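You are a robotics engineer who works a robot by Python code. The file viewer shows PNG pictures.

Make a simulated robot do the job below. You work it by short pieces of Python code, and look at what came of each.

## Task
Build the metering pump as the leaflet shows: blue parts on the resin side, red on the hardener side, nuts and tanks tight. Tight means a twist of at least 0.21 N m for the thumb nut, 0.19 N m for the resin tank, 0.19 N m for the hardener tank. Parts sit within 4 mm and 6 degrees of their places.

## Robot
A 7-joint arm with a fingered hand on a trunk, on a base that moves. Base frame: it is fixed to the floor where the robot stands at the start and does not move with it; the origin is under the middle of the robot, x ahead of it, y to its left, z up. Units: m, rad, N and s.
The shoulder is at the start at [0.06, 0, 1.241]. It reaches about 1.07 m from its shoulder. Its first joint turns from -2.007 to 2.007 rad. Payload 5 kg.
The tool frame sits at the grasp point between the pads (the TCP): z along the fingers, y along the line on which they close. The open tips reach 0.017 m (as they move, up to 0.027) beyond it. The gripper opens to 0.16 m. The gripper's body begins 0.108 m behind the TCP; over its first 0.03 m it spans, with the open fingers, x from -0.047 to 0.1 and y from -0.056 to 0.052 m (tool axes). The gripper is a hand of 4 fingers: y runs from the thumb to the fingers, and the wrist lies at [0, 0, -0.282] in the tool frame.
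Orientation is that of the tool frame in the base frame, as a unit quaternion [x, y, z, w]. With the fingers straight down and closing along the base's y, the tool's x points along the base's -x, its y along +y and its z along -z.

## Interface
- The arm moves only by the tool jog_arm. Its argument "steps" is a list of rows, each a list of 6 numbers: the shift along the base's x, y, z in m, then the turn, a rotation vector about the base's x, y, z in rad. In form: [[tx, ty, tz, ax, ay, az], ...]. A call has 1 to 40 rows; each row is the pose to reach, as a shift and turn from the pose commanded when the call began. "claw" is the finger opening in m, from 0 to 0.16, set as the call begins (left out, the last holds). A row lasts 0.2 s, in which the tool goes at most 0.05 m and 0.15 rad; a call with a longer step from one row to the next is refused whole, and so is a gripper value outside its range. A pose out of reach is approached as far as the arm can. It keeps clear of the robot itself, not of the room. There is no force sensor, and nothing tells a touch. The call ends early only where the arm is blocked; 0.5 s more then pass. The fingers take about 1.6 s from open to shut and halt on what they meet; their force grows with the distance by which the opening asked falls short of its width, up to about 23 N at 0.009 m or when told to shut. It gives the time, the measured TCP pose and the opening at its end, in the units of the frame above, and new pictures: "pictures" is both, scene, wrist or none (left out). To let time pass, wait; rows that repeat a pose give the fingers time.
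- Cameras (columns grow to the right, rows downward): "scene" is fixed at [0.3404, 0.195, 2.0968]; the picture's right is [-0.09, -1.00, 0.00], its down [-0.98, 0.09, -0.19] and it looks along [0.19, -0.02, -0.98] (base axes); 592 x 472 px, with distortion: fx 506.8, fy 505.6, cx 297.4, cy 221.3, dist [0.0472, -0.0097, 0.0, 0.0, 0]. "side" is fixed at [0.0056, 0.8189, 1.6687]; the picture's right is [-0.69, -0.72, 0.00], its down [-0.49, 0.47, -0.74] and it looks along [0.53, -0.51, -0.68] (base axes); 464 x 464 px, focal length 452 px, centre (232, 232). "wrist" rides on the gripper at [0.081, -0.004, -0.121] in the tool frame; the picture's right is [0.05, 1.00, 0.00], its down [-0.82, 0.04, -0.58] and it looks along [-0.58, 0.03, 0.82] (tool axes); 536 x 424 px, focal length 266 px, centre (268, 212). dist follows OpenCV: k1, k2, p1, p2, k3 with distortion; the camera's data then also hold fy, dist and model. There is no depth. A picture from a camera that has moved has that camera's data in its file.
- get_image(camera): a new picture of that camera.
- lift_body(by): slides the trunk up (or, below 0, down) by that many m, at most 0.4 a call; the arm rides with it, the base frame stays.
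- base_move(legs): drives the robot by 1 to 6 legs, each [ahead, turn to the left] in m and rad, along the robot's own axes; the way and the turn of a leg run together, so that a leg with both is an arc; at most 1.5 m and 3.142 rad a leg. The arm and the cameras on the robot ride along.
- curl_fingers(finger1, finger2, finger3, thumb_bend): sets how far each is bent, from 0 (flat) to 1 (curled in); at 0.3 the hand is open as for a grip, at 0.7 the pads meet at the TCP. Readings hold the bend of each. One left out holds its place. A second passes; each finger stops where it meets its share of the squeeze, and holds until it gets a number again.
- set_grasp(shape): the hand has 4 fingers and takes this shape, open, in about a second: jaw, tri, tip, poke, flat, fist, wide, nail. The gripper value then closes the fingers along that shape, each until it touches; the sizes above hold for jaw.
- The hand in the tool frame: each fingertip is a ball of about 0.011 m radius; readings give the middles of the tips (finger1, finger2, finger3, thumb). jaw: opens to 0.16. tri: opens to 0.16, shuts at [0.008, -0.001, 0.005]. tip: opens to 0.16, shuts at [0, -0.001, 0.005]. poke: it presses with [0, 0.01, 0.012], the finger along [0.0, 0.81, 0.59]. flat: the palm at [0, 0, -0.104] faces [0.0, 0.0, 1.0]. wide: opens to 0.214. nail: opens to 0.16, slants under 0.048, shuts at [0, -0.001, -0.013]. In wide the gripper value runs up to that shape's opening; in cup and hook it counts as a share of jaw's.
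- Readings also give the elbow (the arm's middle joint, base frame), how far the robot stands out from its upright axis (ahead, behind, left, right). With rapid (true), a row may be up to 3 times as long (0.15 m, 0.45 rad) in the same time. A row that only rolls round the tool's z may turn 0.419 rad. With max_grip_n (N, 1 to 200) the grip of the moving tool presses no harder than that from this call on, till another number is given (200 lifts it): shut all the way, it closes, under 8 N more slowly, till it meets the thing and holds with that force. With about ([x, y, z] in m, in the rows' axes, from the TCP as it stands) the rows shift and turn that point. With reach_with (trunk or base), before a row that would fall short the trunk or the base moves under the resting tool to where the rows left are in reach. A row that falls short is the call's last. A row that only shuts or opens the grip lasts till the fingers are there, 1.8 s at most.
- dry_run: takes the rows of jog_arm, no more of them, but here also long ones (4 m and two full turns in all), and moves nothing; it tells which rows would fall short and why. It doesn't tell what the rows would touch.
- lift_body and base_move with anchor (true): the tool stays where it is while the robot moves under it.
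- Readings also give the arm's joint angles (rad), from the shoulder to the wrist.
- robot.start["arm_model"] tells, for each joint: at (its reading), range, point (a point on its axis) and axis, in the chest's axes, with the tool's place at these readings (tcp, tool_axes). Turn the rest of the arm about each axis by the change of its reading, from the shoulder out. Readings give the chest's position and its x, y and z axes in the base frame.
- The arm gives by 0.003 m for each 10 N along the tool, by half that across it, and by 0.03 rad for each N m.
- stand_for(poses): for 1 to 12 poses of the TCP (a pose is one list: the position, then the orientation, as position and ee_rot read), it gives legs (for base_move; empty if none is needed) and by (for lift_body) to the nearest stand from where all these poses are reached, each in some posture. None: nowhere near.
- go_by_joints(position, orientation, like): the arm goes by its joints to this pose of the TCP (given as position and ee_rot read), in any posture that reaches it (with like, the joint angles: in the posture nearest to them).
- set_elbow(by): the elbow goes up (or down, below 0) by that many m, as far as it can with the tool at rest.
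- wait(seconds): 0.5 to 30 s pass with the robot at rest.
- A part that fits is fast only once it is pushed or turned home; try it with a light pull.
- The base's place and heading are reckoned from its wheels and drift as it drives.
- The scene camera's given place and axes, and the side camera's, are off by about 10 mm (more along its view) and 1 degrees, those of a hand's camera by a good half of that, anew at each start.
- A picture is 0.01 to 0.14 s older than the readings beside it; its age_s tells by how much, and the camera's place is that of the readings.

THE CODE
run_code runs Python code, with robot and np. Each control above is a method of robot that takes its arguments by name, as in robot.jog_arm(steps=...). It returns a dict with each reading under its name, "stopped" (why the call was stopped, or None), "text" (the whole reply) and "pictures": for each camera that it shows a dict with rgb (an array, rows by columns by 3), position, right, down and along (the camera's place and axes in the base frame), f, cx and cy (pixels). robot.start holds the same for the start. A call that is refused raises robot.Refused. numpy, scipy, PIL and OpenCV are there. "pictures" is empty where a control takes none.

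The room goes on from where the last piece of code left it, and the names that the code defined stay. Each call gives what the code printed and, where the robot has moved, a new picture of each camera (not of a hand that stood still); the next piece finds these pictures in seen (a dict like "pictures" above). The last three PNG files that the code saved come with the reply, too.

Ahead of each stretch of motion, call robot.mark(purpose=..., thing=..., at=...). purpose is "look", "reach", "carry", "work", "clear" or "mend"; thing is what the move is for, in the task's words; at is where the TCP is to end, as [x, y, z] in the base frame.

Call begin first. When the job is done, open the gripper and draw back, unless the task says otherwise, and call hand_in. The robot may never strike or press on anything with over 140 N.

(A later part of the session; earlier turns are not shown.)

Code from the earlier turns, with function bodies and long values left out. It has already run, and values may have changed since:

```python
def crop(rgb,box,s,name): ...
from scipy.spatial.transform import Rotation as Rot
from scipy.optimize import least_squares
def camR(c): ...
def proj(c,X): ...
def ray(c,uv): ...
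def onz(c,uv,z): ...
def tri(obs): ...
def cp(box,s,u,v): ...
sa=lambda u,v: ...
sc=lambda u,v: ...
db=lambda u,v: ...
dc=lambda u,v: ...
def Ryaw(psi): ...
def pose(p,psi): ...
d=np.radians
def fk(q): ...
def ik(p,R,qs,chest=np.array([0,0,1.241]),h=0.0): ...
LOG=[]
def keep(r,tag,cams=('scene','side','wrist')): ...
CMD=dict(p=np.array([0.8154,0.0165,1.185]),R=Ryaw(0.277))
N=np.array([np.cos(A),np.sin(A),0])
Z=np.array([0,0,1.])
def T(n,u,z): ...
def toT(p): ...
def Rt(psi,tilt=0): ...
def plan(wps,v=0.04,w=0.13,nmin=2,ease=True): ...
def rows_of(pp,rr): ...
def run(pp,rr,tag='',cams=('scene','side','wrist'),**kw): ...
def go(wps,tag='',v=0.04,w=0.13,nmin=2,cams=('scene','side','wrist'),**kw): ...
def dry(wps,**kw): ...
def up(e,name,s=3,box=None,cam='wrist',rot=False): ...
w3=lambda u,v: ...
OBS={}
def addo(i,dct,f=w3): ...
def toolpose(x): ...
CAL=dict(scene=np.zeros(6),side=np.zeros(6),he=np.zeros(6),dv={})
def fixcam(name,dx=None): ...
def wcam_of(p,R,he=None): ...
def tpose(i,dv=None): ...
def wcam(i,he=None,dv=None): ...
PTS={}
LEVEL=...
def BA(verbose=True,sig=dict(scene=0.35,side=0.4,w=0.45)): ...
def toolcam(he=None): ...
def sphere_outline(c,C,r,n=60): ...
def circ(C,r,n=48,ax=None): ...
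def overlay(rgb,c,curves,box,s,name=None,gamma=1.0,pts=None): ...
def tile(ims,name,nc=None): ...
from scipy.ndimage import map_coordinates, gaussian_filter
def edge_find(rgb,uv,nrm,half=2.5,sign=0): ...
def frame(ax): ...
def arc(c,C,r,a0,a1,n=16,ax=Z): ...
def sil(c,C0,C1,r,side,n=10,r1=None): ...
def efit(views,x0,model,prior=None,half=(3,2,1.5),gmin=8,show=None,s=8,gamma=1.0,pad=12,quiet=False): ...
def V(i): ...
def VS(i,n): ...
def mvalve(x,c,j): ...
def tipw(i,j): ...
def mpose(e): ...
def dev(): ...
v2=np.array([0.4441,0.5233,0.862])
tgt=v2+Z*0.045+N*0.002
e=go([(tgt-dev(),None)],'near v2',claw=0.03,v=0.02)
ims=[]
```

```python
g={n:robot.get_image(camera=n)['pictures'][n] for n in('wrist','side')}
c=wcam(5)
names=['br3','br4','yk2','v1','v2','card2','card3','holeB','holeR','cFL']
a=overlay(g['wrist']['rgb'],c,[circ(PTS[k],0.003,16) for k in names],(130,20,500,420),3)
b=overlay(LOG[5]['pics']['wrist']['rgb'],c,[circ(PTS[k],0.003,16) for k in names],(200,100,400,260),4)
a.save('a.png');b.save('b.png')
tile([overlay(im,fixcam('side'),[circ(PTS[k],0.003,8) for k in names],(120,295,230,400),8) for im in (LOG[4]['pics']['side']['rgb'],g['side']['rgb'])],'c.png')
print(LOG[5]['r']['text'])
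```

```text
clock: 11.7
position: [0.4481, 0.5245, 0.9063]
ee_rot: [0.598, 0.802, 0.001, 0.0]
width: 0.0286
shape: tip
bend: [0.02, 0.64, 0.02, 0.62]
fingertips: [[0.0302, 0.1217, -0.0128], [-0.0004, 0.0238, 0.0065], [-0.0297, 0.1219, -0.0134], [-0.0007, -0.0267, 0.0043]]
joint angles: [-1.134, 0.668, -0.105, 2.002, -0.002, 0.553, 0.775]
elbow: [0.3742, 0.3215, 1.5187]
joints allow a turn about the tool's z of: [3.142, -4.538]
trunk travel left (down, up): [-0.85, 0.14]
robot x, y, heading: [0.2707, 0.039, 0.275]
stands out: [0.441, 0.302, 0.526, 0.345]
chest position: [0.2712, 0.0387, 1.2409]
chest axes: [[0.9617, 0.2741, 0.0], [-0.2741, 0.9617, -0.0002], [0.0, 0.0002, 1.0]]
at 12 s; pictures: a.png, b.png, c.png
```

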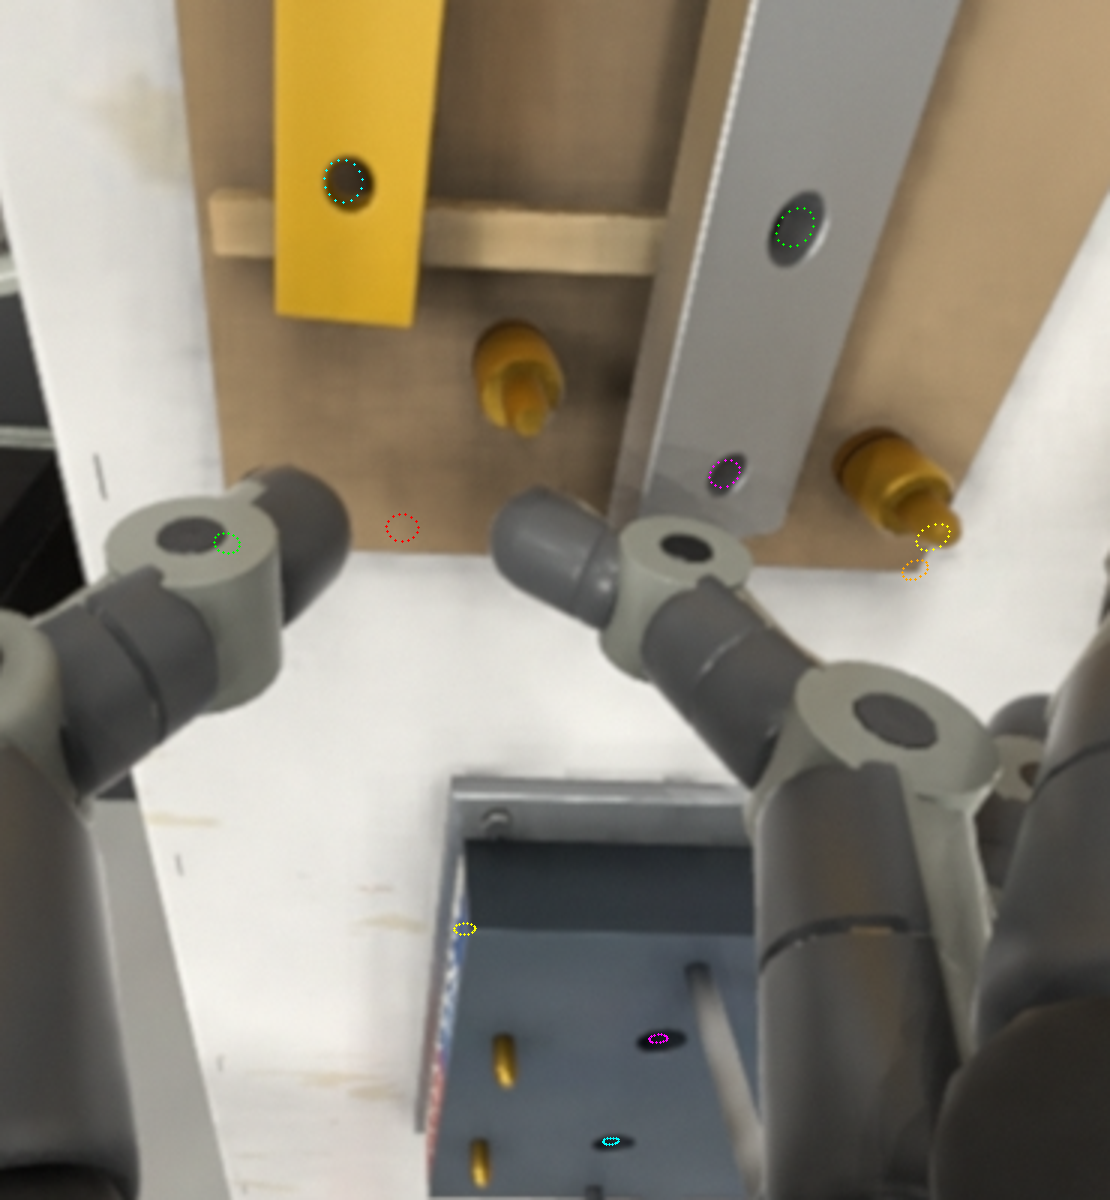

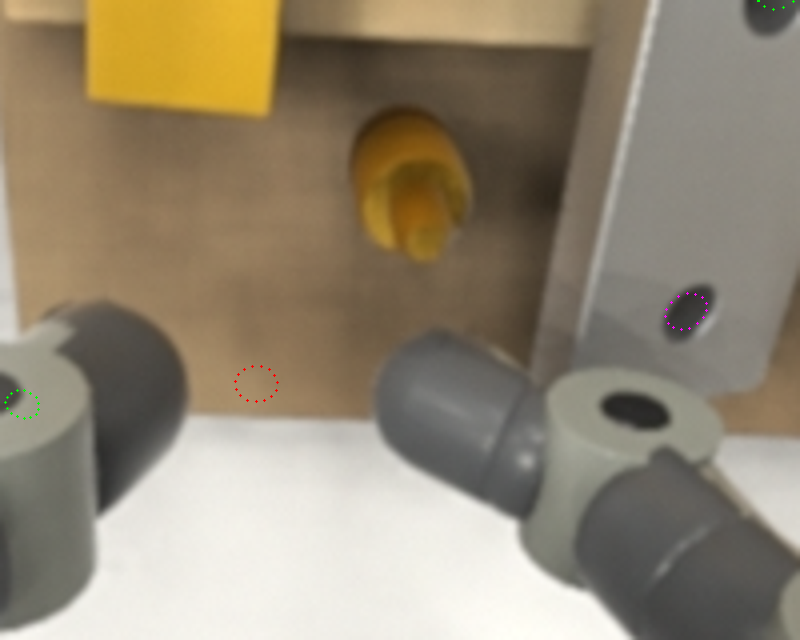

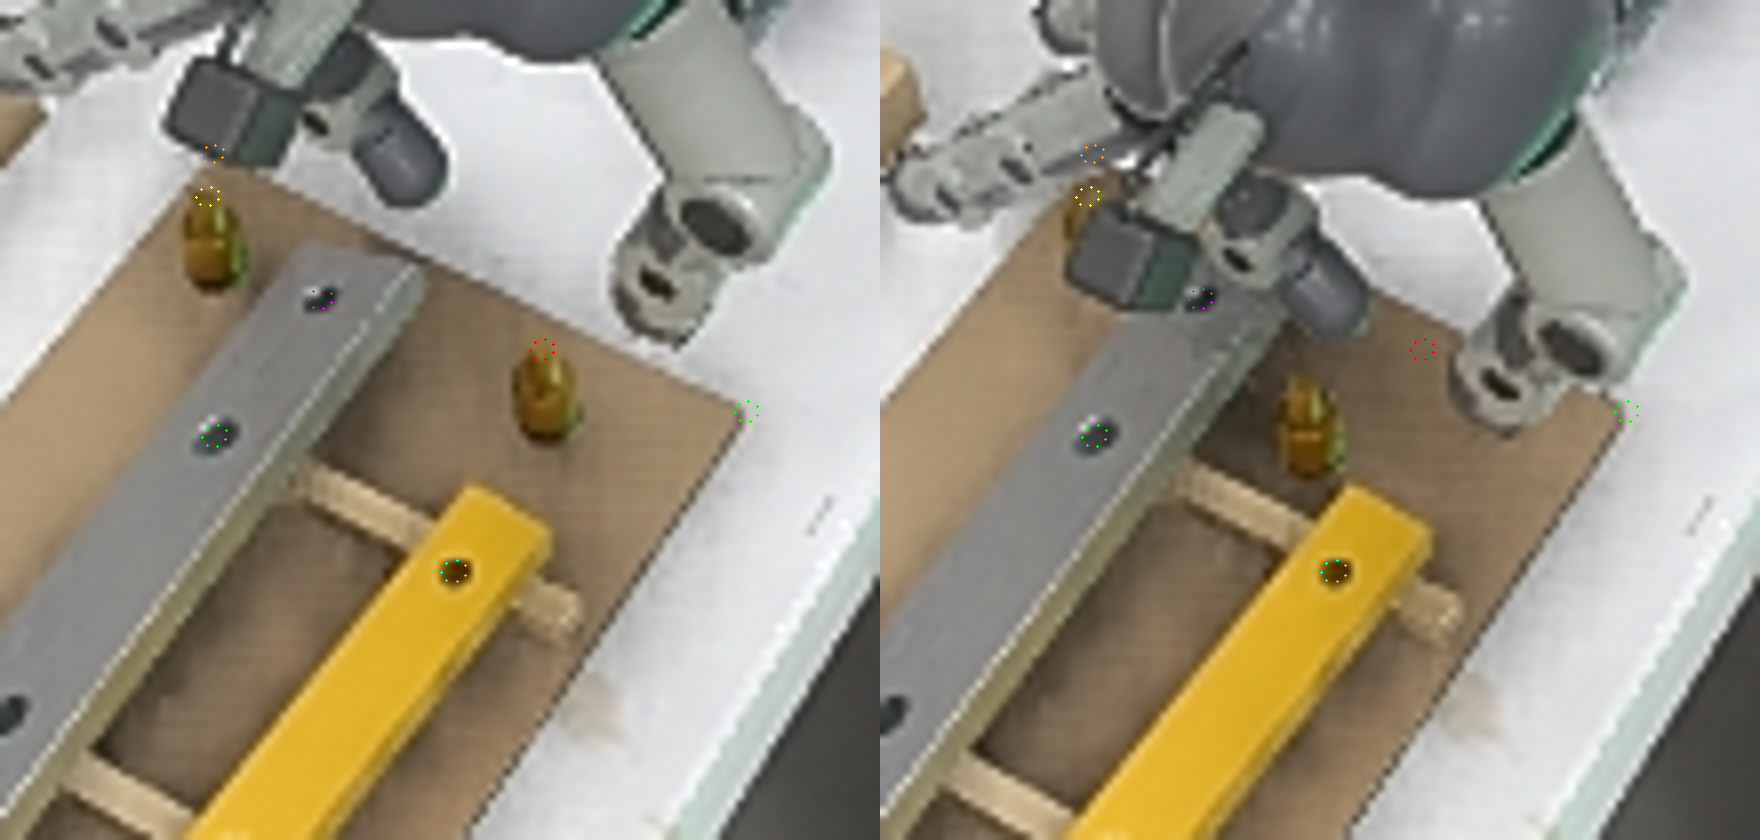

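```python
def onplane(c,uv,p0,nrm):
    dd=ray(c,uv);return c['position']+dd*((np.array(p0)-c['position'])@nrm)/(dd@nrm)
ct=toolcam();X_=np.array([1.,0,0])
for nm,uv,xx in [('fDIP5',(358.2,202.3),.011),('fPIP5',(428,259.7),.012),('tIP5',(193.3,198),.013),('tMP5',(102.5,243),.015),('fDIP4',w3(1132,612),.011),('fPIP4',w3(1338,794),.012),('tIP4',w3(502,594),.013),('tMP4',w3(224,752),.015),('fDIP3',w3(1370,646),.011),('fPIP3',w3(1435,823),.012),('tIP3',w3(250,584),.013),('tMP3',w3(208,757),.015)]:
    print(nm,onplane(ct,uv,[xx,0,0],X_))
addo(5,dict(br3=(797,229),br4=(727,475),yk2=(348,183),holeB=(661,1040),holeR=(613,1143),cFL=(466,930),nipB=(507,1080),nipR=(481,1179)),lambda u,v:cp((130,20),3,u,v))
BA(False);print(CAL['he'],CAL['dv'][5])
c=wcam(5);f5=lambda u,v:cp((130,20),3,u,v)
g0=onz(c,f5(529,417),0.895);ims=[]
x=efit([V(5),VS(5,'side')],[*g0[:2],0.0075,0.021,0.0026],mvalve,show=ims,s=10,prior=[1,1,1,1e-3,1e-4]);v2=np.r_[x[:2],0.862];print('v2',toT(v2))
x=efit([V(5),V(4)],[*PTS['v1'][:2],0.0075,0.021,0.0026],mvalve,show=ims,s=10,prior=[1,1,1,1e-3,1e-4]);v1=np.r_[x[:2],0.862];print('v1',toT(v1));tile(ims,'a.png',2)
for nm,uv,z in [('yoke c',(412,325),.8863),('yoke c2',(276,315),.8863),('br front',(655,470),.8829),('br front',(750,10),.8829),('br back',(800,470),.8829),('br back',(955,10),.8829),('br end',(780,532),.8829)]:
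    print(nm,toT(onz(c,f5(*uv),z)))
c4=wcam(4)
for nm,a,b in [('dowel end1',w3(631,243),f5(213,254)),('dowel end2',w3(629,196),f5(209,194))]:
    for z in(.868,.871,.874): print(nm,z,toT(onz(c4,a,z)),toT(onz(c,b,z)))
print(toT(tri([(c4,w3(631,243)),(c,f5(213,254)),(fixcam('side'),cp((120,295),8,583,608))])[0]))
```

```text
fDIP5 [ 0.011   0.0414 -0.0101]
fPIP5 [ 0.012   0.0562 -0.0487]
tIP5 [ 0.013  -0.0364 -0.016 ]
tMP5 [ 0.015  -0.0594 -0.0498]
fDIP4 [ 0.011   0.0505 -0.0104]
fPIP4 [ 0.012   0.0617 -0.0506]
tIP4 [ 0.013  -0.0481 -0.0165]
tMP4 [ 0.015  -0.0666 -0.0537]
fDIP3 [ 0.011   0.0859 -0.0172]
fPIP3 [ 0.012   0.0709 -0.0547]
tIP3 [ 0.013  -0.085  -0.0169]
tMP3 [ 0.015  -0.0679 -0.0546]
[-0.002  -0.0022  0.0027  0.0019 -0.0008 -0.0018] [-0.0003  0.      0.0001  0.0001  0.0003 -0.0004]
fit [0.458  0.5512 0.0076 0.024  0.0027] sd mm [0.1  0.11 0.08 0.4  0.1 ] med px 0.4
v2 [0.5957 0.3984 0.862 ]
fit [0.5425 0.5563 0.007  0.0209 0.0027] sd mm [0.11 0.09 0.08 0.24 0.11] med px 0.54
v1 [0.6782 0.3793 0.862 ]
yoke c [0.5742 0.4113 0.8863]
yoke c2 [0.5506 0.4118 0.8863]
br front [0.6241 0.3839 0.8829]
br front [0.6208 0.4587 0.8829]
br back [0.653  0.3855 0.8829]
br back [0.6506 0.4603 0.8829]
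br end [0.6536 0.371  0.8829]
dowel end1 0.868 [0.5362 0.4172 0.868 ] [0.5365 0.4167 0.868 ]
dowel end1 0.871 [0.5368 0.4177 0.871 ] [0.5372 0.4175 0.871 ]
dowel end1 0.874 [0.5373 0.4182 0.874 ] [0.5379 0.4182 0.874 ]
dowel end2 0.868 [0.5364 0.4266 0.868 ] [0.5367 0.4271 0.868 ]
dowel end2 0.871 [0.537 0.427 0.871] [0.5374 0.4276 0.871 ]
dowel end2 0.874 [0.5375 0.4273 0.874 ] [0.5381 0.4282 0.874 ]
[0.5367 0.4176 0.869 ]
at 12 s; pictures: a.png
```

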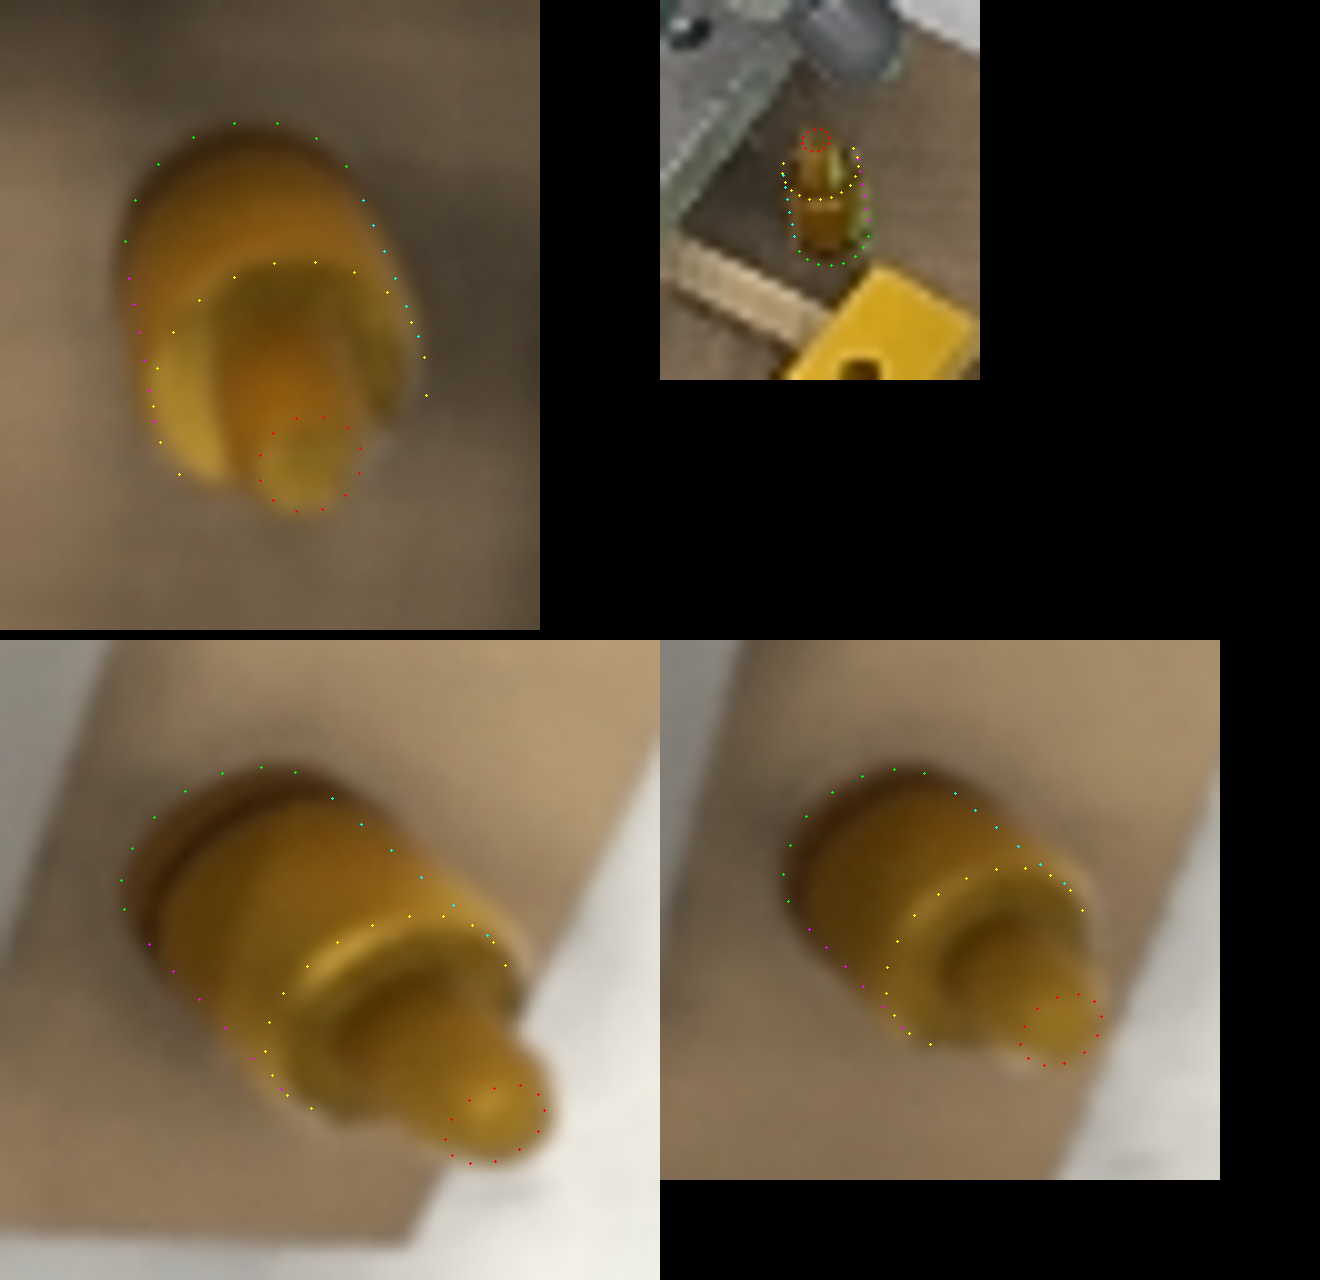

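```python
TILT=d(-3.2)
def Rg(psi): return Rt(psi)*Rot.from_euler('x',TILT)
PC=np.array([0,-0.0005,0.0054])
def tcp_for(c,R): return np.array(c)-R.apply(PC)
def last(): return len(LOG)-1
def pinch(i=None):
    i=last() if i is None else i
    p,R=tpose(i);return p+R.apply(PC)
R=Rg(d(-20.5));g=tcp_for(v2+Z*0.019,R)
robot.mark(purpose='reach',thing='brass valve',at=list(g))
D0=np.array([-0.0007,-0.0013,-0.0018])
e=go([(CMD['p']+Z*0.02,Rt(d(-70))),(g+Z*0.048-D0,R),(g+Z*0.02-D0,R)],'near v2b',claw=0.024,v=0.02)
print(pinch()-v2,dev(),e['r']['fingertips'])
ims=[];x=efit([V(last())],[*v2[:2],0.0075,0.022,0.0026],mvalve,show=ims,s=6,pad=60,prior=[1,1,1e-4,1e-3,1e-4]);tile(ims,'a.png');print(v2)
```

```text
# 6 near v2b pos [0.4596 0.5526 0.9078] w 0.0241 stopped None
   dev mm [ 0.8 -0.1 -0.4] rot [-0.0029  0.0005 -0.0001] q [-0.956, 0.689, 0.098, 1.953, -0.284, 0.524, 0.096] t 14.4
[0.0018 0.0014 0.0404] [ 0.0011  0.0002 -0.0004] [[0.0295, 0.1247, -0.0147], [0.0002, 0.0219, 0.0062], [-0.03, 0.1253, -0.0152], [-0.0001, -0.0248, 0.0035]]
fit [0.4591 0.5519 0.0074 0.0225 0.0026] sd mm [0.11 0.08 0.07 0.32 0.08] med px 0.26
[0.458  0.5512 0.862 ]
at 14 s; pictures: scene, wrist, side, a.png
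```

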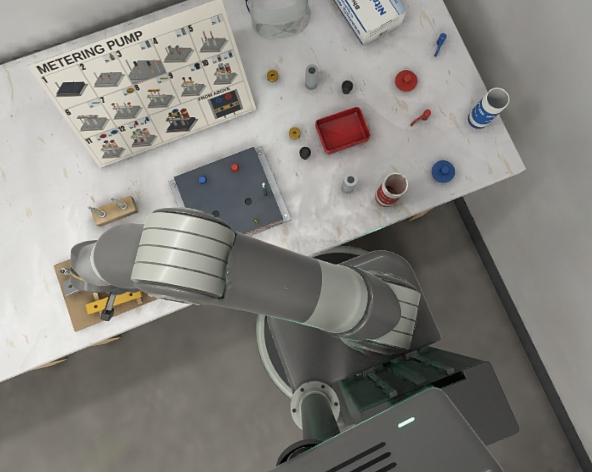

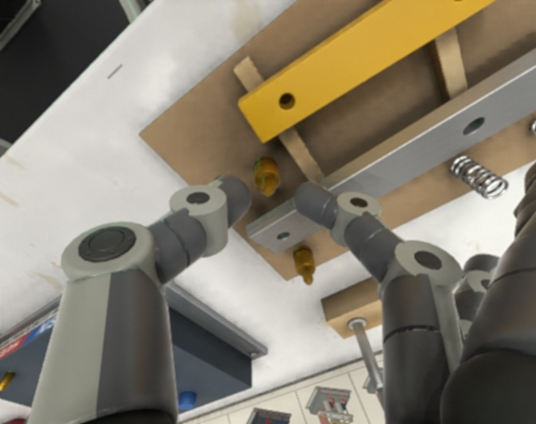

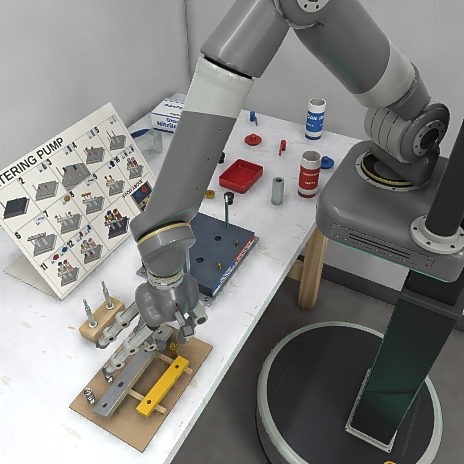

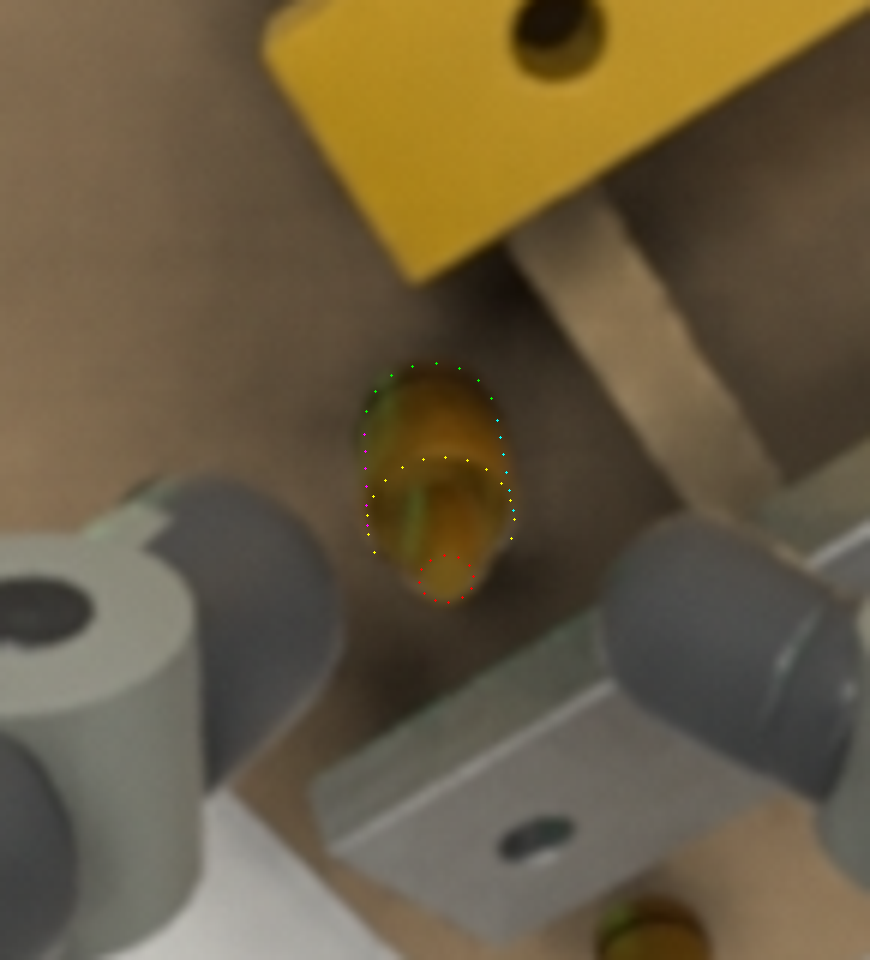

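```python
HOLE_R=dict(holeB=.0085,holeR=.0085,br1=.0043,br4=.0043,br2=.0053,br3=.0053,yk1=.004,yk2=.004)
def auto_holes(i,keys,show=None,gamma=1.0):
    rgb,c=V(i)
    for k in keys:
        x=efit([(rgb,c)],[*PTS[k][:2],HOLE_R[k]],lambda x,c,j:[arc(c,np.r_[x[:2],PTS[k][2]],x[2],0,345,24)],show=show,gamma=gamma,quiet=True,prior=[1,1,0.0003],half=(3.5,2,1.5))
        OBS[(i,k)]=proj(c,np.r_[x[:2],PTS[k][2]]);print(i,k,(1000*(x[:2]-PTS[k][:2])).round(1),round(1000*x[2],2))
ims=[]
auto_holes(6,['yk2','br4','br2'],ims);auto_holes(5,['yk2','br4','br3','holeB'],ims);auto_holes(4,['yk2','br4','br3','holeB','holeR'],ims);auto_holes(3,['holeB','holeR'],ims)
tile(ims,'a.png',5)
addo(6,dict(card3=(139.3,134.3),cBL=(251.3,361.5)),lambda u,v:np.array([u-.5,v-.5]))
BA(False);print(CAL['he'],CAL['dv'][6])
def gap(i,show=None):
    rgb=LOG[i]['pics']['wrist']['rgb'];c=toolcam();ft=np.array(LOG[i]['r']['fingertips']);out=[]
    for j,r,sg in((3,0.0135,1),(1,0.011,-1)):
        def m(x,c,_):
            o=sphere_outline(c,np.array([0,x[0],ft[j][2]]),r,120);uv=proj(c,o);k=np.argmax(sg*uv[:,0]);return [o[np.arange(k-9,k+10,2)%119]]
        x=efit([(rgb,c)],[ft[j][1]],m,quiet=True,half=(4,2),show=show);out.append(x[0]+sg*r)
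    return np.array(out)
ims=[]
for i in(5,6): print(gap(i,ims),LOG[i]['r']['fingertips'][3][1]+.013,LOG[i]['r']['fingertips'][1][1]-.011)
x=efit([V(6),V(5),VS(5,'side')],[*v2[:2],0.0075,0.022,0.0026],mvalve,show=ims,prior=[1,1,1e-4,1e-3,1e-4]);v2=np.r_[x[:2],.862];tile(ims,'b.png',4)
p,Rm=tpose(6);print(Rm.inv().apply(v2+Z*0.04-p), PTS['card3'],PTS['holeB'])
```

```text
6 yk2 [0.6 0.1] 3.92
6 br4 [1.1 0.2] 3.99
6 br2 [1. 0.] 5.37
5 yk2 [ 0.4 -0.1] 3.95
5 br4 [ 1.1 -0. ] 4.58
5 br3 [0.5 0.5] 5.02
5 holeB [ 1.  -0.8] 7.86
4 yk2 [-0.  -0.3] 3.9
4 br4 [-0.  -0.1] 3.98
4 br3 [-0.5  0.5] 4.69
4 holeB [ 0.7 -1. ] 7.84
4 holeR [ 0.8 -1.2] 7.7
3 holeB [ 0.1 -0.2] 8.59
3 holeR [ 0.4 -0.2] 8.39
[-0.0011 -0.0016  0.0037  0.0031 -0.0025 -0.0007] [-0.0001 -0.0001  0.0007 -0.0007 -0.0025  0.0002]
[-0.013   0.0129] -0.013700000000000002 0.012800000000000002
[-0.0106  0.012 ] -0.0118 0.0109
fit [0.4579 0.5526 0.0073 0.0235 0.0031] sd mm [0.07 0.07 0.06 0.26 0.07] med px 0.43
[ 0.0017 -0.0012  0.0065] [0.4128 0.4859 0.8615] [0.5908 0.3639 0.8958]
at 14 s; pictures: a.png, b.png
```

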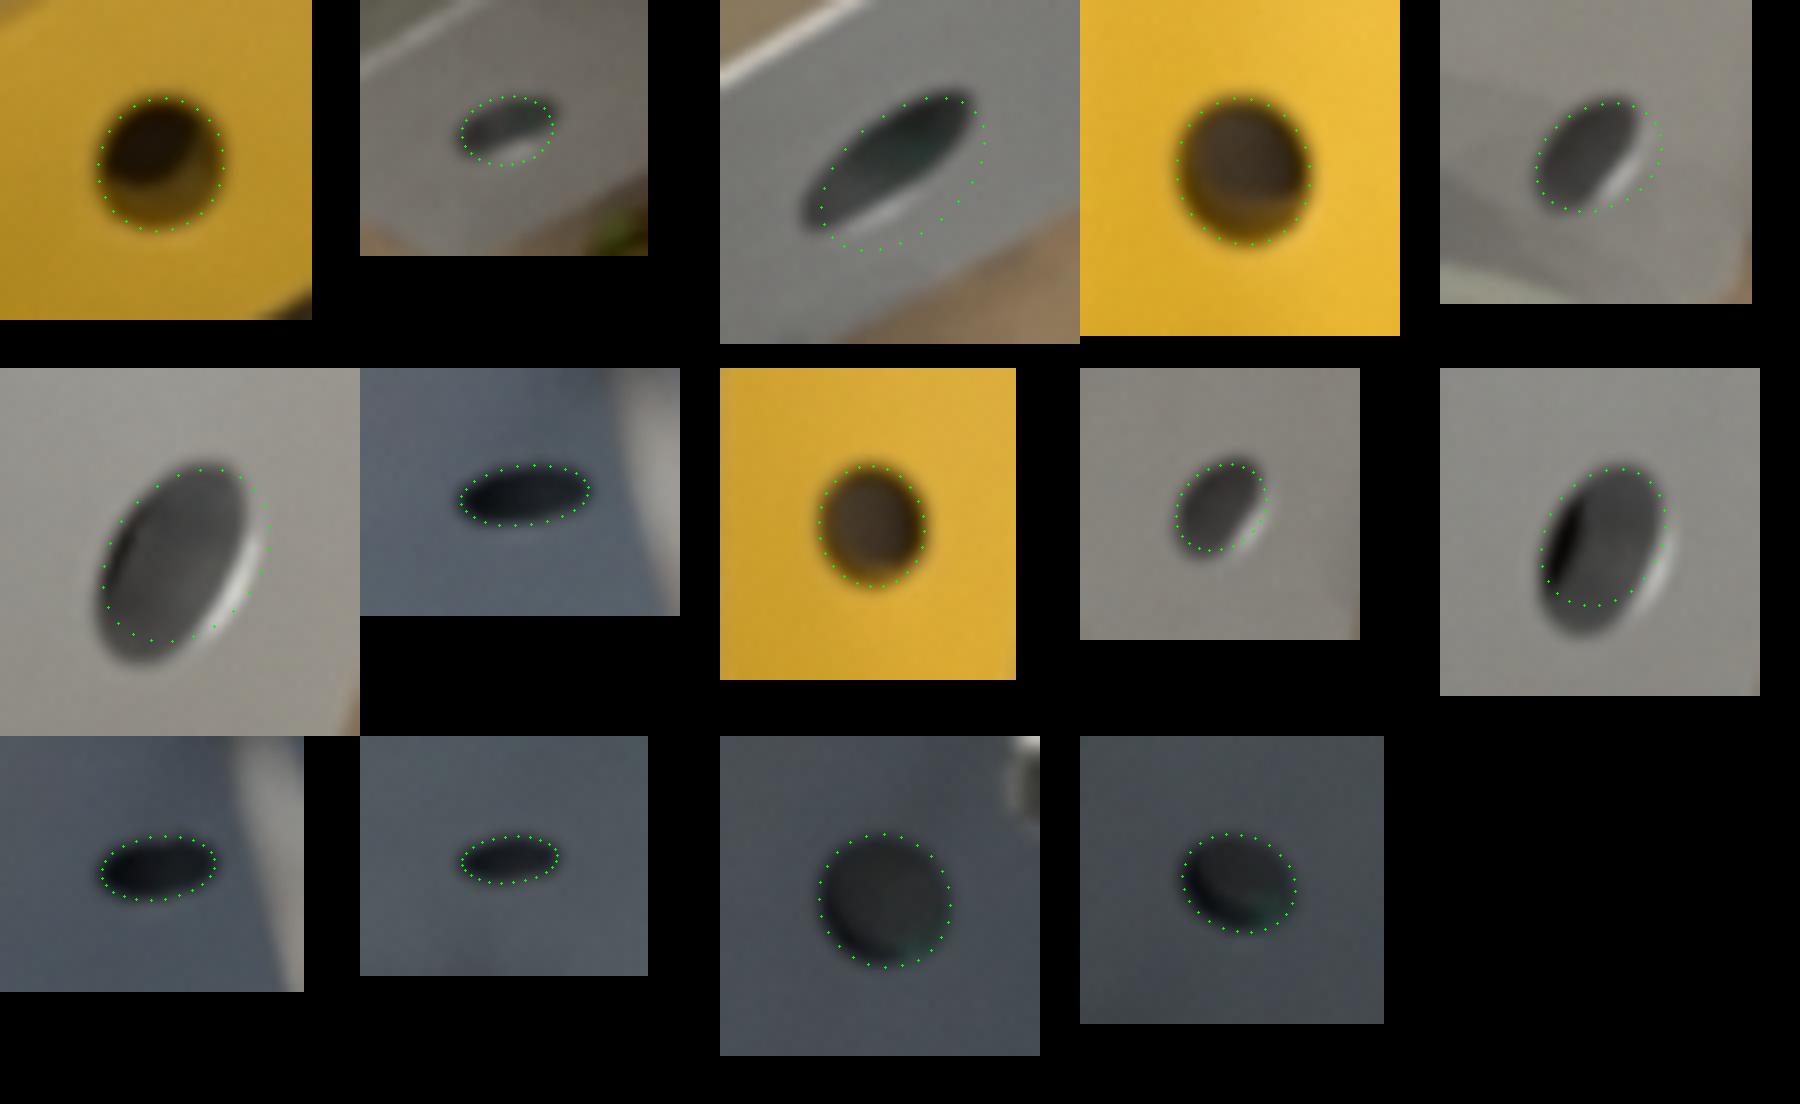

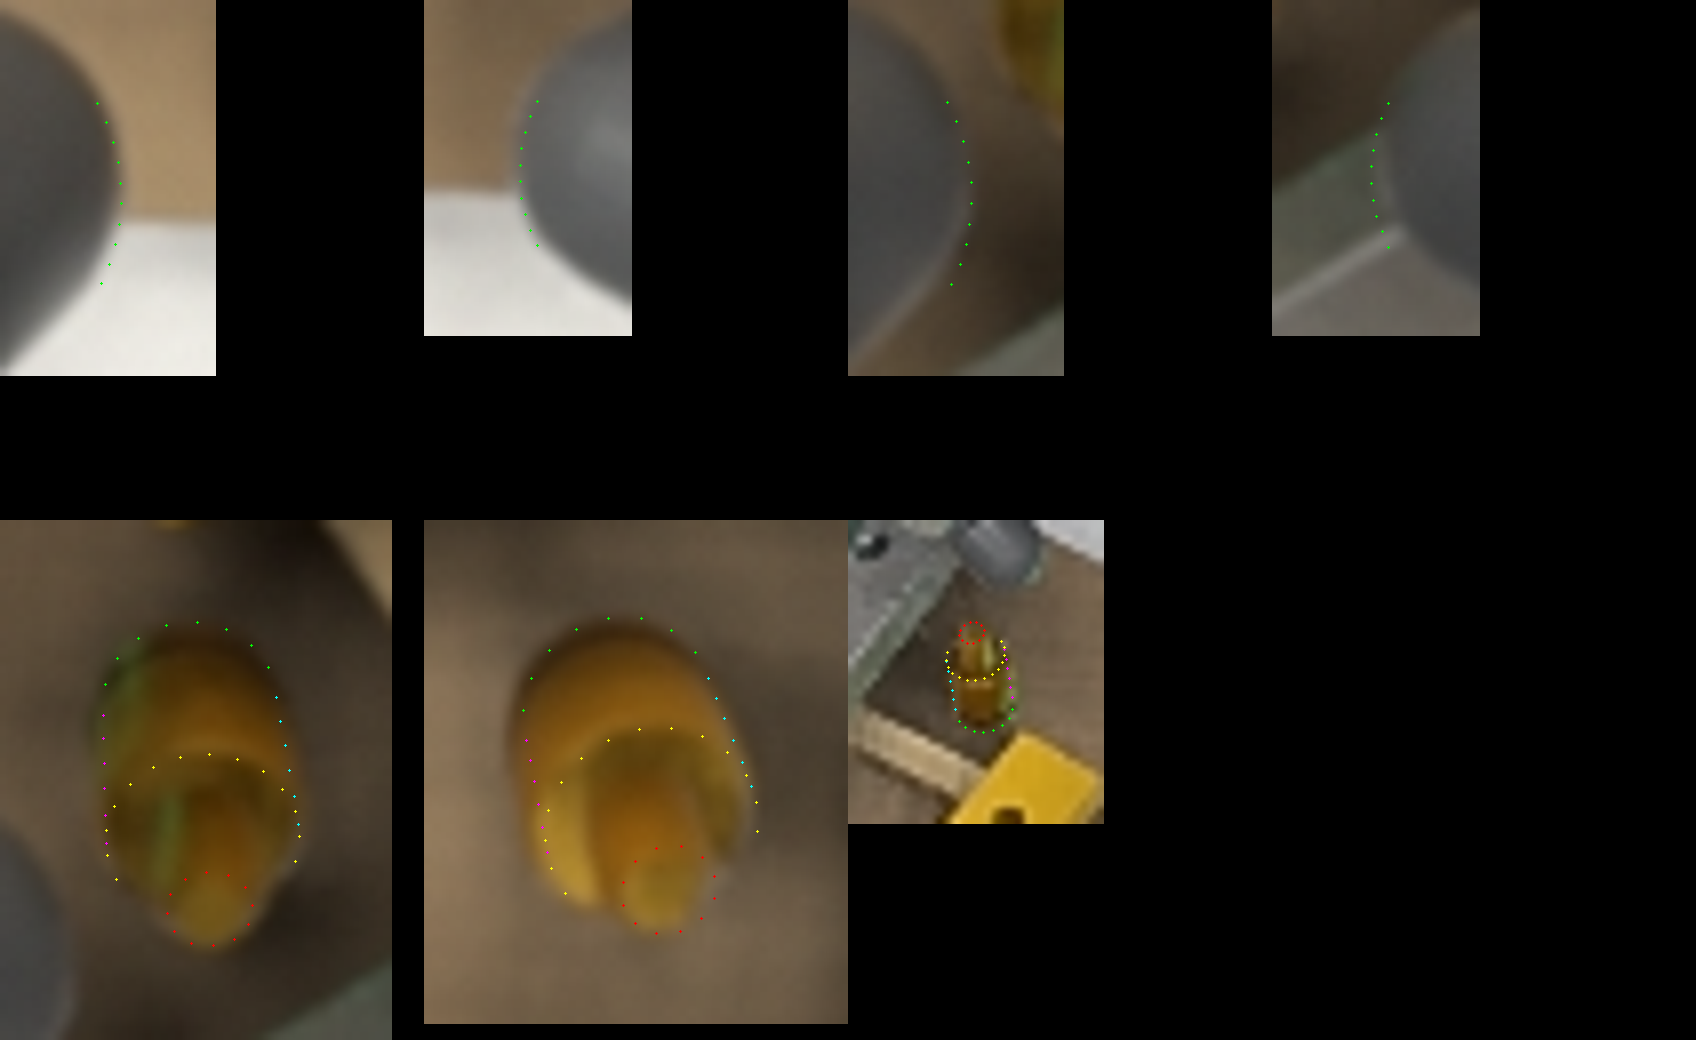

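```python
for k in [(6,'br4'),(6,'br2'),(5,'br4'),(5,'br3'),(4,'br4'),(4,'br3')]: OBS.pop(k)
addo(4,dict(br3=(1111,218),br4=(1062,434)));addo(5,dict(br3=(799,229),br4=(728,476)),f5)
BA(False);print(CAL['he'],CAL['dv'][6])
up(LOG[6],'a.png',5,box=(220,30,536,300))
def mvalve2(x,c,j):
    b=np.r_[x[:2],x[2]];m=b+Z*x[6];t=b+Z*x[4];tt=b+Z*x[7]
    return [arc(c,m,x[3],-80,80,10),sil(c,m,t,x[3],1,6),sil(c,m,t,x[3],-1,6),arc(c,t,x[3],-110,110,14),arc(c,tt,x[5],90,270,10)]
ims=[]
x=efit([V(6),V(5),VS(5,'side')],[*v2[:2],0.8617,0.008,0.021,0.003,0.003,0.033],mvalve2,show=ims,prior=[1,1,1e-5,1e-3,3e-3,1e-3,3e-3,2e-3],gamma=0.7)
x1=efit([V(6),V(5),V(4),VS(4,'side')],[*v1[:2],0.8617,0.008,0.021,0.003,0.003,0.033],mvalve2,show=ims,prior=[1,1,1e-5,1e-3,3e-3,1e-3,3e-3,2e-3],gamma=0.7)
tile(ims,'b.png',4)
```

```text
[-0.0009 -0.0016  0.0038  0.0034 -0.0031 -0.0007] [-0.0002 -0.0001  0.0011 -0.0006 -0.0032 -0.0001]
fit [0.4573 0.553  0.8617 0.0073 0.0255 0.0026 0.0028 0.0356] sd mm [0.16 0.13 0.01 0.07 0.47 0.2  0.56 0.55] med px 0.42
fit [0.5421 0.5576 0.8617 0.0073 0.0232 0.0026 0.0008 0.0336] sd mm [0.37 0.12 0.01 0.09 0.43 0.14 0.54 0.43] med px 0.37
at 14 s; pictures: a.png
```

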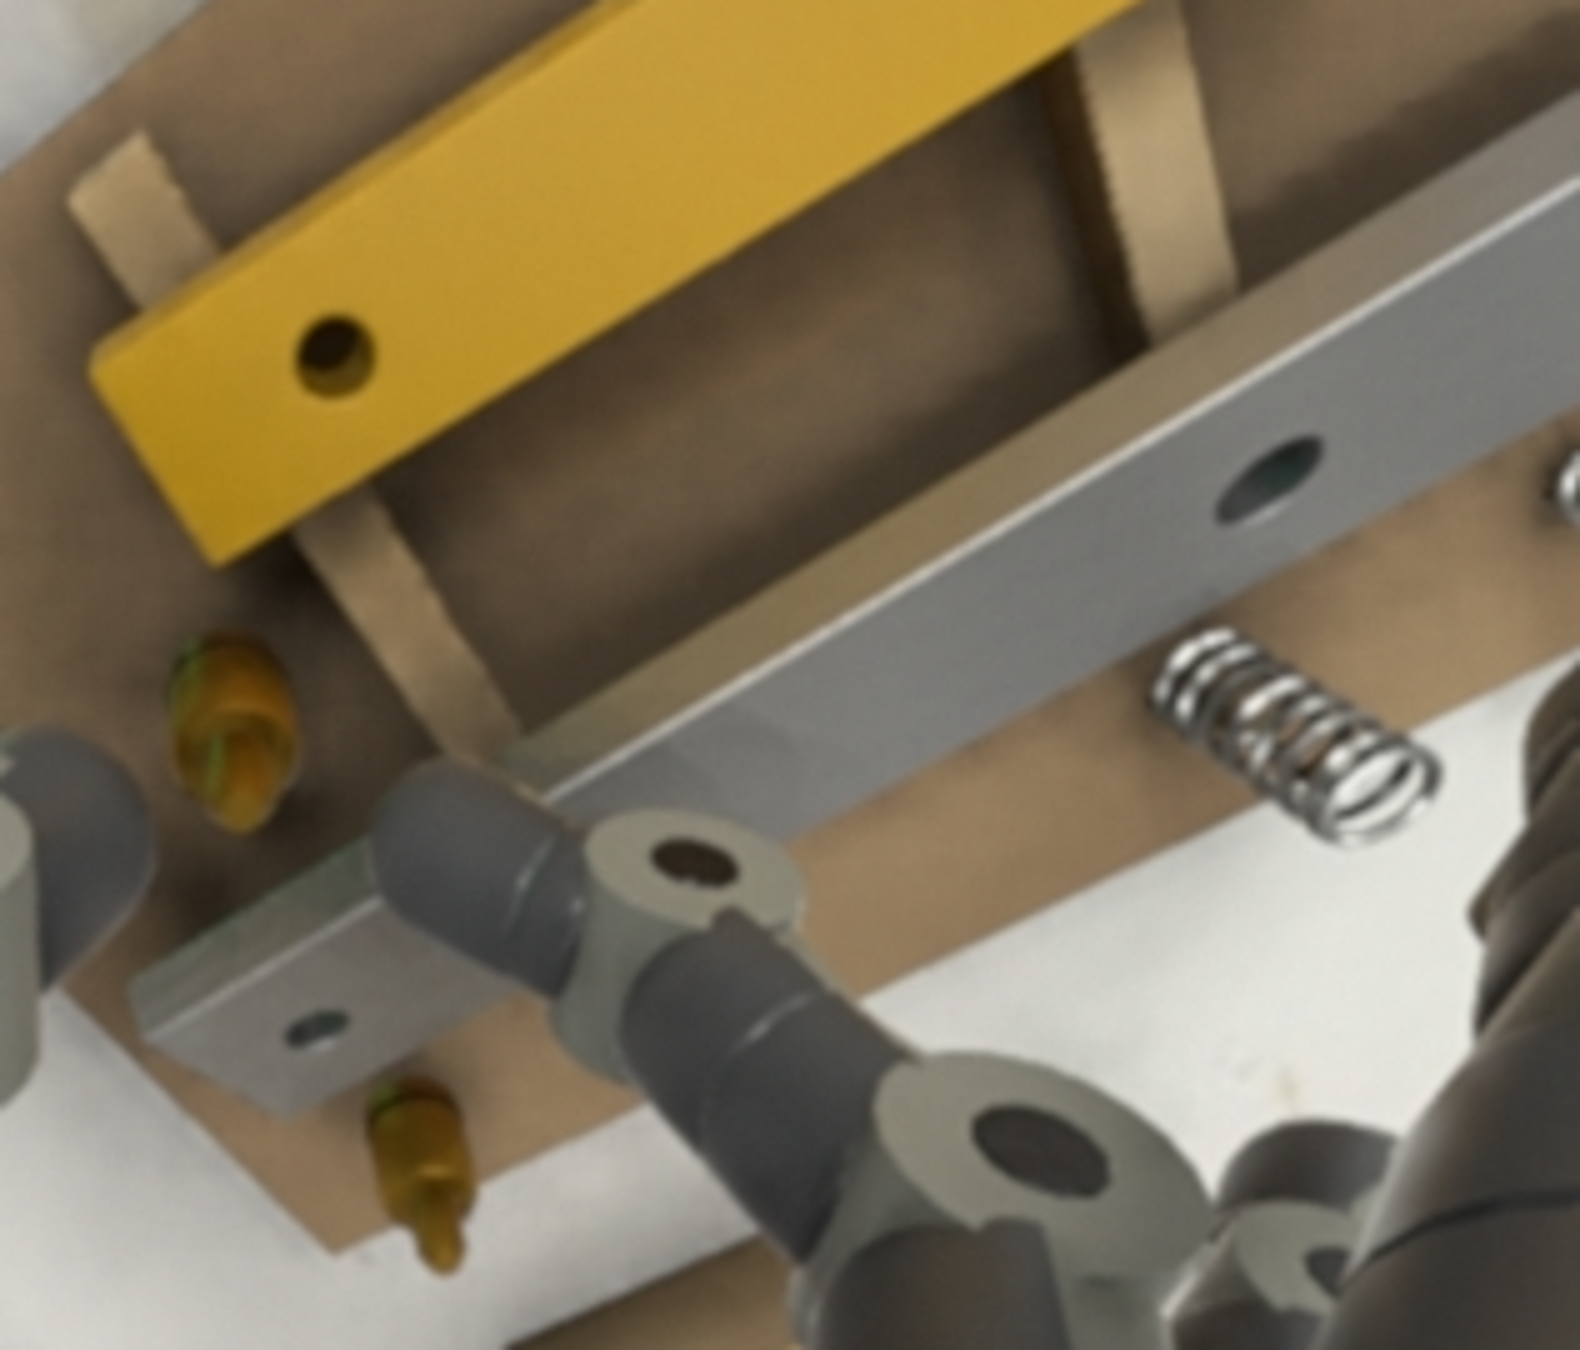

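```python
OBS.pop((6,'card3'));OBS.pop((6,'cBL'))
f6=lambda u,v:cp((220,30),5,u,v)
addo(6,dict(br4=(317,1031),br2=(1270,481),card2=(335,1252),ykc=(217,569),ykf=(90,372),brTF=(148,1039),brTB=(285,1118),brBF=(129,988),dw1=(69,200),dw2=(143,132),sp2=(1376,792)),f6)
addo(4,dict(ykc=(796,302),ykf=(683,289),brTF=(980,508),brTB=(1112,488),brBF=(963,492),dw1=(631,243),dw2=(629,195)))
addo(5,dict(ykc=(412,326),ykf=(276,315),brTB=(781,533),dw1=(213,254),dw2=(209,194),card2=(921,570)),f5)
addo('side',dict(brTF=(562,690),brTB=(490,679),ykc=(596,826),ykf=(643,853)),dc)
addo('scene',dict(brTF=(549,657),brTB=(530,591),ykc=(493,784),ykf=(509,832)),sc)
LEVEL[3]=['yk1','yk2','ykc','ykf'];LEVEL.append(['dw1','dw2'])
BA()
ims=[]
x=efit([V(6),V(5),VS(5,'side')],[*v2[:2],PTS['card2'][2],0.0075,0.023,0.003,0.002,0.034],mvalve2,show=ims,prior=[1,1,1e-5,1e-3,3e-3,1e-3,3e-3,2e-3],gamma=0.7);tile(ims,'b.png',3)
```

```text
scene rms 0.26 [('cFL', [-1.0, -0.3]), ('cFR', [-0.0, -1.2])]
side rms 0.29 [('sp2', [0.1, 1.5]), ('brTB', [0.0, -1.0])]
1 rms 0.18 []
2 rms 0.15 []
3 rms 0.23 []
4 rms 0.29 []
5 rms 0.28 []
6 rms 0.3 []
scene [-0.002   0.0006  0.0027 -0.0054  0.0116 -0.002 ] 
side [ 0.0003 -0.0018 -0.0037  0.0094 -0.0015 -0.0071] 
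he [-0.0014 -0.0024  0.0036  0.0007 -0.0003 -0.0004] +- [0.0008 0.0008 0.0025 0.0022 0.0018 0.002 ]
1 [-0.0001  0.0001  0.      0.0002  0.0003 -0.    ]
2 [ 0.0002 -0.      0.0001 -0.     -0.0004  0.0002]
3 [-0.0001 -0.0001  0.0002 -0.0003 -0.0001  0.0004]
4 [ 0.0005  0.     -0.0005  0.0001  0.0002 -0.0003]
5 [-0.0004  0.     -0.     -0.0003  0.001   0.0003]
6 [-0.0001 -0.0001  0.0003  0.0013 -0.0001 -0.0006]
br1 [0.4499 0.7173 0.8813] T [0.6351 0.56   0.8813] +- [1.  1.  2.7]
br2 [0.4636 0.6731 0.8812] T [0.6356 0.5137 0.8812] +- [0.8 0.9 2.7]
br3 [0.4897 0.5937 0.8813] T [0.6381 0.4302 0.8813] +- [0.7 0.7 2.7]
br4 [0.5039 0.5495 0.8815] T [0.6392 0.3838 0.8815] +- [0.7 0.7 2.7]
brBF [0.4887 0.5271 0.8802] T [0.6183 0.3666 0.8802] +- [1.  0.9 3.1]
brTB [0.5259 0.5393 0.8751] T [0.6574 0.3677 0.8751] +- [0.9 0.7 2.8]
brTF [0.4909 0.5286 0.8894] T [0.6208 0.3674 0.8894] +- [0.8 0.7 2.8]
cBL [0.6907 0.4598 0.8956] T [0.7928 0.2447 0.8956] +- [0.7 0.7 2.6]
cBR [0.7516 0.2605 0.8956] T [0.7947 0.0363 0.8956] +- [0.8 0.9 2.6]
cFL [0.5053 0.4024 0.8953] T [0.5987 0.2423 0.8953] +- [0.7 0.8 2.6]
cFR [0.5661 0.2047 0.8955] T [0.601  0.0355 0.8955] +- [1.  1.1 2.6]
card1 [0.5041 0.764  0.8608] T [0.7003 0.5894 0.8608] +- [1.  1.1 2.7]
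card2 [0.5754 0.5353 0.8609] T [0.7038 0.3498 0.8609] +- [0.8 0.7 2.7]
card3 [0.4122 0.4857 0.8608] T [0.5332 0.3486 0.8608] +- [0.8 0.9 2.7]
card4 [0.3424 0.7143 0.8608] T [0.5312 0.5877 0.8608] +- [1.1 1.1 2.7]
cyl1 [0.9239 0.1006 0.9308] T [ 0.9144 -0.1659  0.9308] +- [1.  1.1 2.7]
cyl2 [0.6396 0.0348 0.9308] T [ 0.6232 -0.1483  0.9308] +- [1.3 1.3 2.8]
dw1 [0.3965 0.5541 0.8719] T [0.5375 0.4187 0.8719] +- [0.7 0.8 3. ]
dw2 [0.3936 0.5634 0.8716] T [0.5374 0.4284 0.8716] +- [0.7 0.8 3. ]
holeB [0.5902 0.3639 0.8959] T [0.6693 0.1813 0.8959] +- [0.7 0.8 2.6]
holeR [0.6148 0.2835 0.8958] T [0.67   0.0972 0.8958] +- [0.8 0.9 2.6]
kn1 [0.899  0.0108 0.8853] T [ 0.865  -0.245   0.8853] +- [1.2 1.2 3. ]
kn2 [0.7312 0.1343 0.8854] T [ 0.7392 -0.0789  0.8854] +- [0.9 1.  2.8]
lfR [0.8635 0.2479 0.8603] T [ 0.8983 -0.0076  0.8603] +- [1.  0.9 2.8]
lidB [ 0.6549 -0.2047  0.8855] T [ 0.5698 -0.3823  0.8855] +- [1.8 2.  3.8]
lidR [ 0.9061 -0.1451  0.8833] T [ 0.8276 -0.3965  0.8833] +- [1.5 1.5 3.1]
nipB [0.5394 0.3484 0.9092] T [0.6162 0.1808 0.9092] +- [0.7 0.8 2.6]
nipR [0.5637 0.2683 0.9089] T [0.6167 0.0972 0.9089] +- [0.8 0.9 2.6]
nut1 [0.9491 0.199  0.8709] T [ 0.9665 -0.0787  0.8709] +- [1.  1.  2.7]
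nut2 [0.7885 0.1554 0.8709] T [ 0.8001 -0.0749  0.8709] +- [0.9 1.  2.7]
p1 [0.6165 0.6381 0.9635] T [0.7724 0.4368 0.9635] +- [1.  0.9 2.8]
p2 [0.6313 0.5862 0.9635] T [0.7718 0.3827 0.9635] +- [1.  0.9 2.8]
rodBtop [0.5766 0.408  0.9958] T [0.6687 0.2274 0.9958] +- [0.7 0.7 2.7]
rodRtop [0.6278 0.2398 0.9958] T [0.67   0.0516 0.9958] +- [0.9 1.1 2.7]
sp1 [0.4861 0.7258 0.8972] T [0.6722 0.5578 0.8972] +- [1.  1.  2.8]
sp2 [0.4991 0.6791 0.897 ] T [0.6714 0.5094 0.897 ] +- [0.9 0.9 2.7]
spoB [ 1.008  -0.2478  0.8881] T [ 0.8961 -0.5239  0.8881] +- [2.5 2.4 4.2]
spoR [ 0.8059 -0.1815  0.8881] T [ 0.7212 -0.4029  0.8881] +- [1.4 1.6 3.5]
st1 [0.8904 0.1814 0.8562] T [ 0.9052 -0.0789  0.8562] +- [1.  1.  2.8]
studB [0.6765 0.3899 0.906 ] T [0.7594 0.1817 0.906 ] +- [0.8 0.7 2.7]
studR [0.7007 0.3099 0.906 ] T [0.7598 0.0981 0.906 ] +- [0.8 0.8 2.7]
tankB [ 0.7905 -0.3205  0.9794] T [ 0.6669 -0.5318  0.9794] +- [2.1 2.4 3.9]
tankR [ 0.6074 -0.0608  0.9791] T [ 0.5651 -0.2308  0.9791] +- [1.5 1.6 3.3]
v1 [0.5415 0.5557 0.8941] T [0.677  0.379  0.8941] +- [1.  0.9 2.8]
v2 [0.4445 0.5236 0.8941] T [0.5749 0.3758 0.8941] +- [0.7 0.8 2.8]
yk1 [0.3966 0.6572 0.8848] T [0.5669 0.5175 0.8848] +- [0.9 1.  2.8]
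yk2 [0.4166 0.5755 0.8848] T [0.5629 0.4335 0.8848] +- [0.7 0.8 2.8]
ykc [0.4336 0.5575 0.8848] T [0.574  0.4114 0.8848] +- [0.7 0.7 2.8]
ykf [0.4103 0.5516 0.8847] T [0.5501 0.4124 0.8847] +- [0.7 0.8 2.8]
fit [0.457  0.5526 0.8609 0.0074 0.0262 0.0027 0.0032 0.0359] sd mm [0.16 0.13 0.01 0.07 0.46 0.18 0.56 0.54] med px 0.36
at 14 s; pictures: b.png
```

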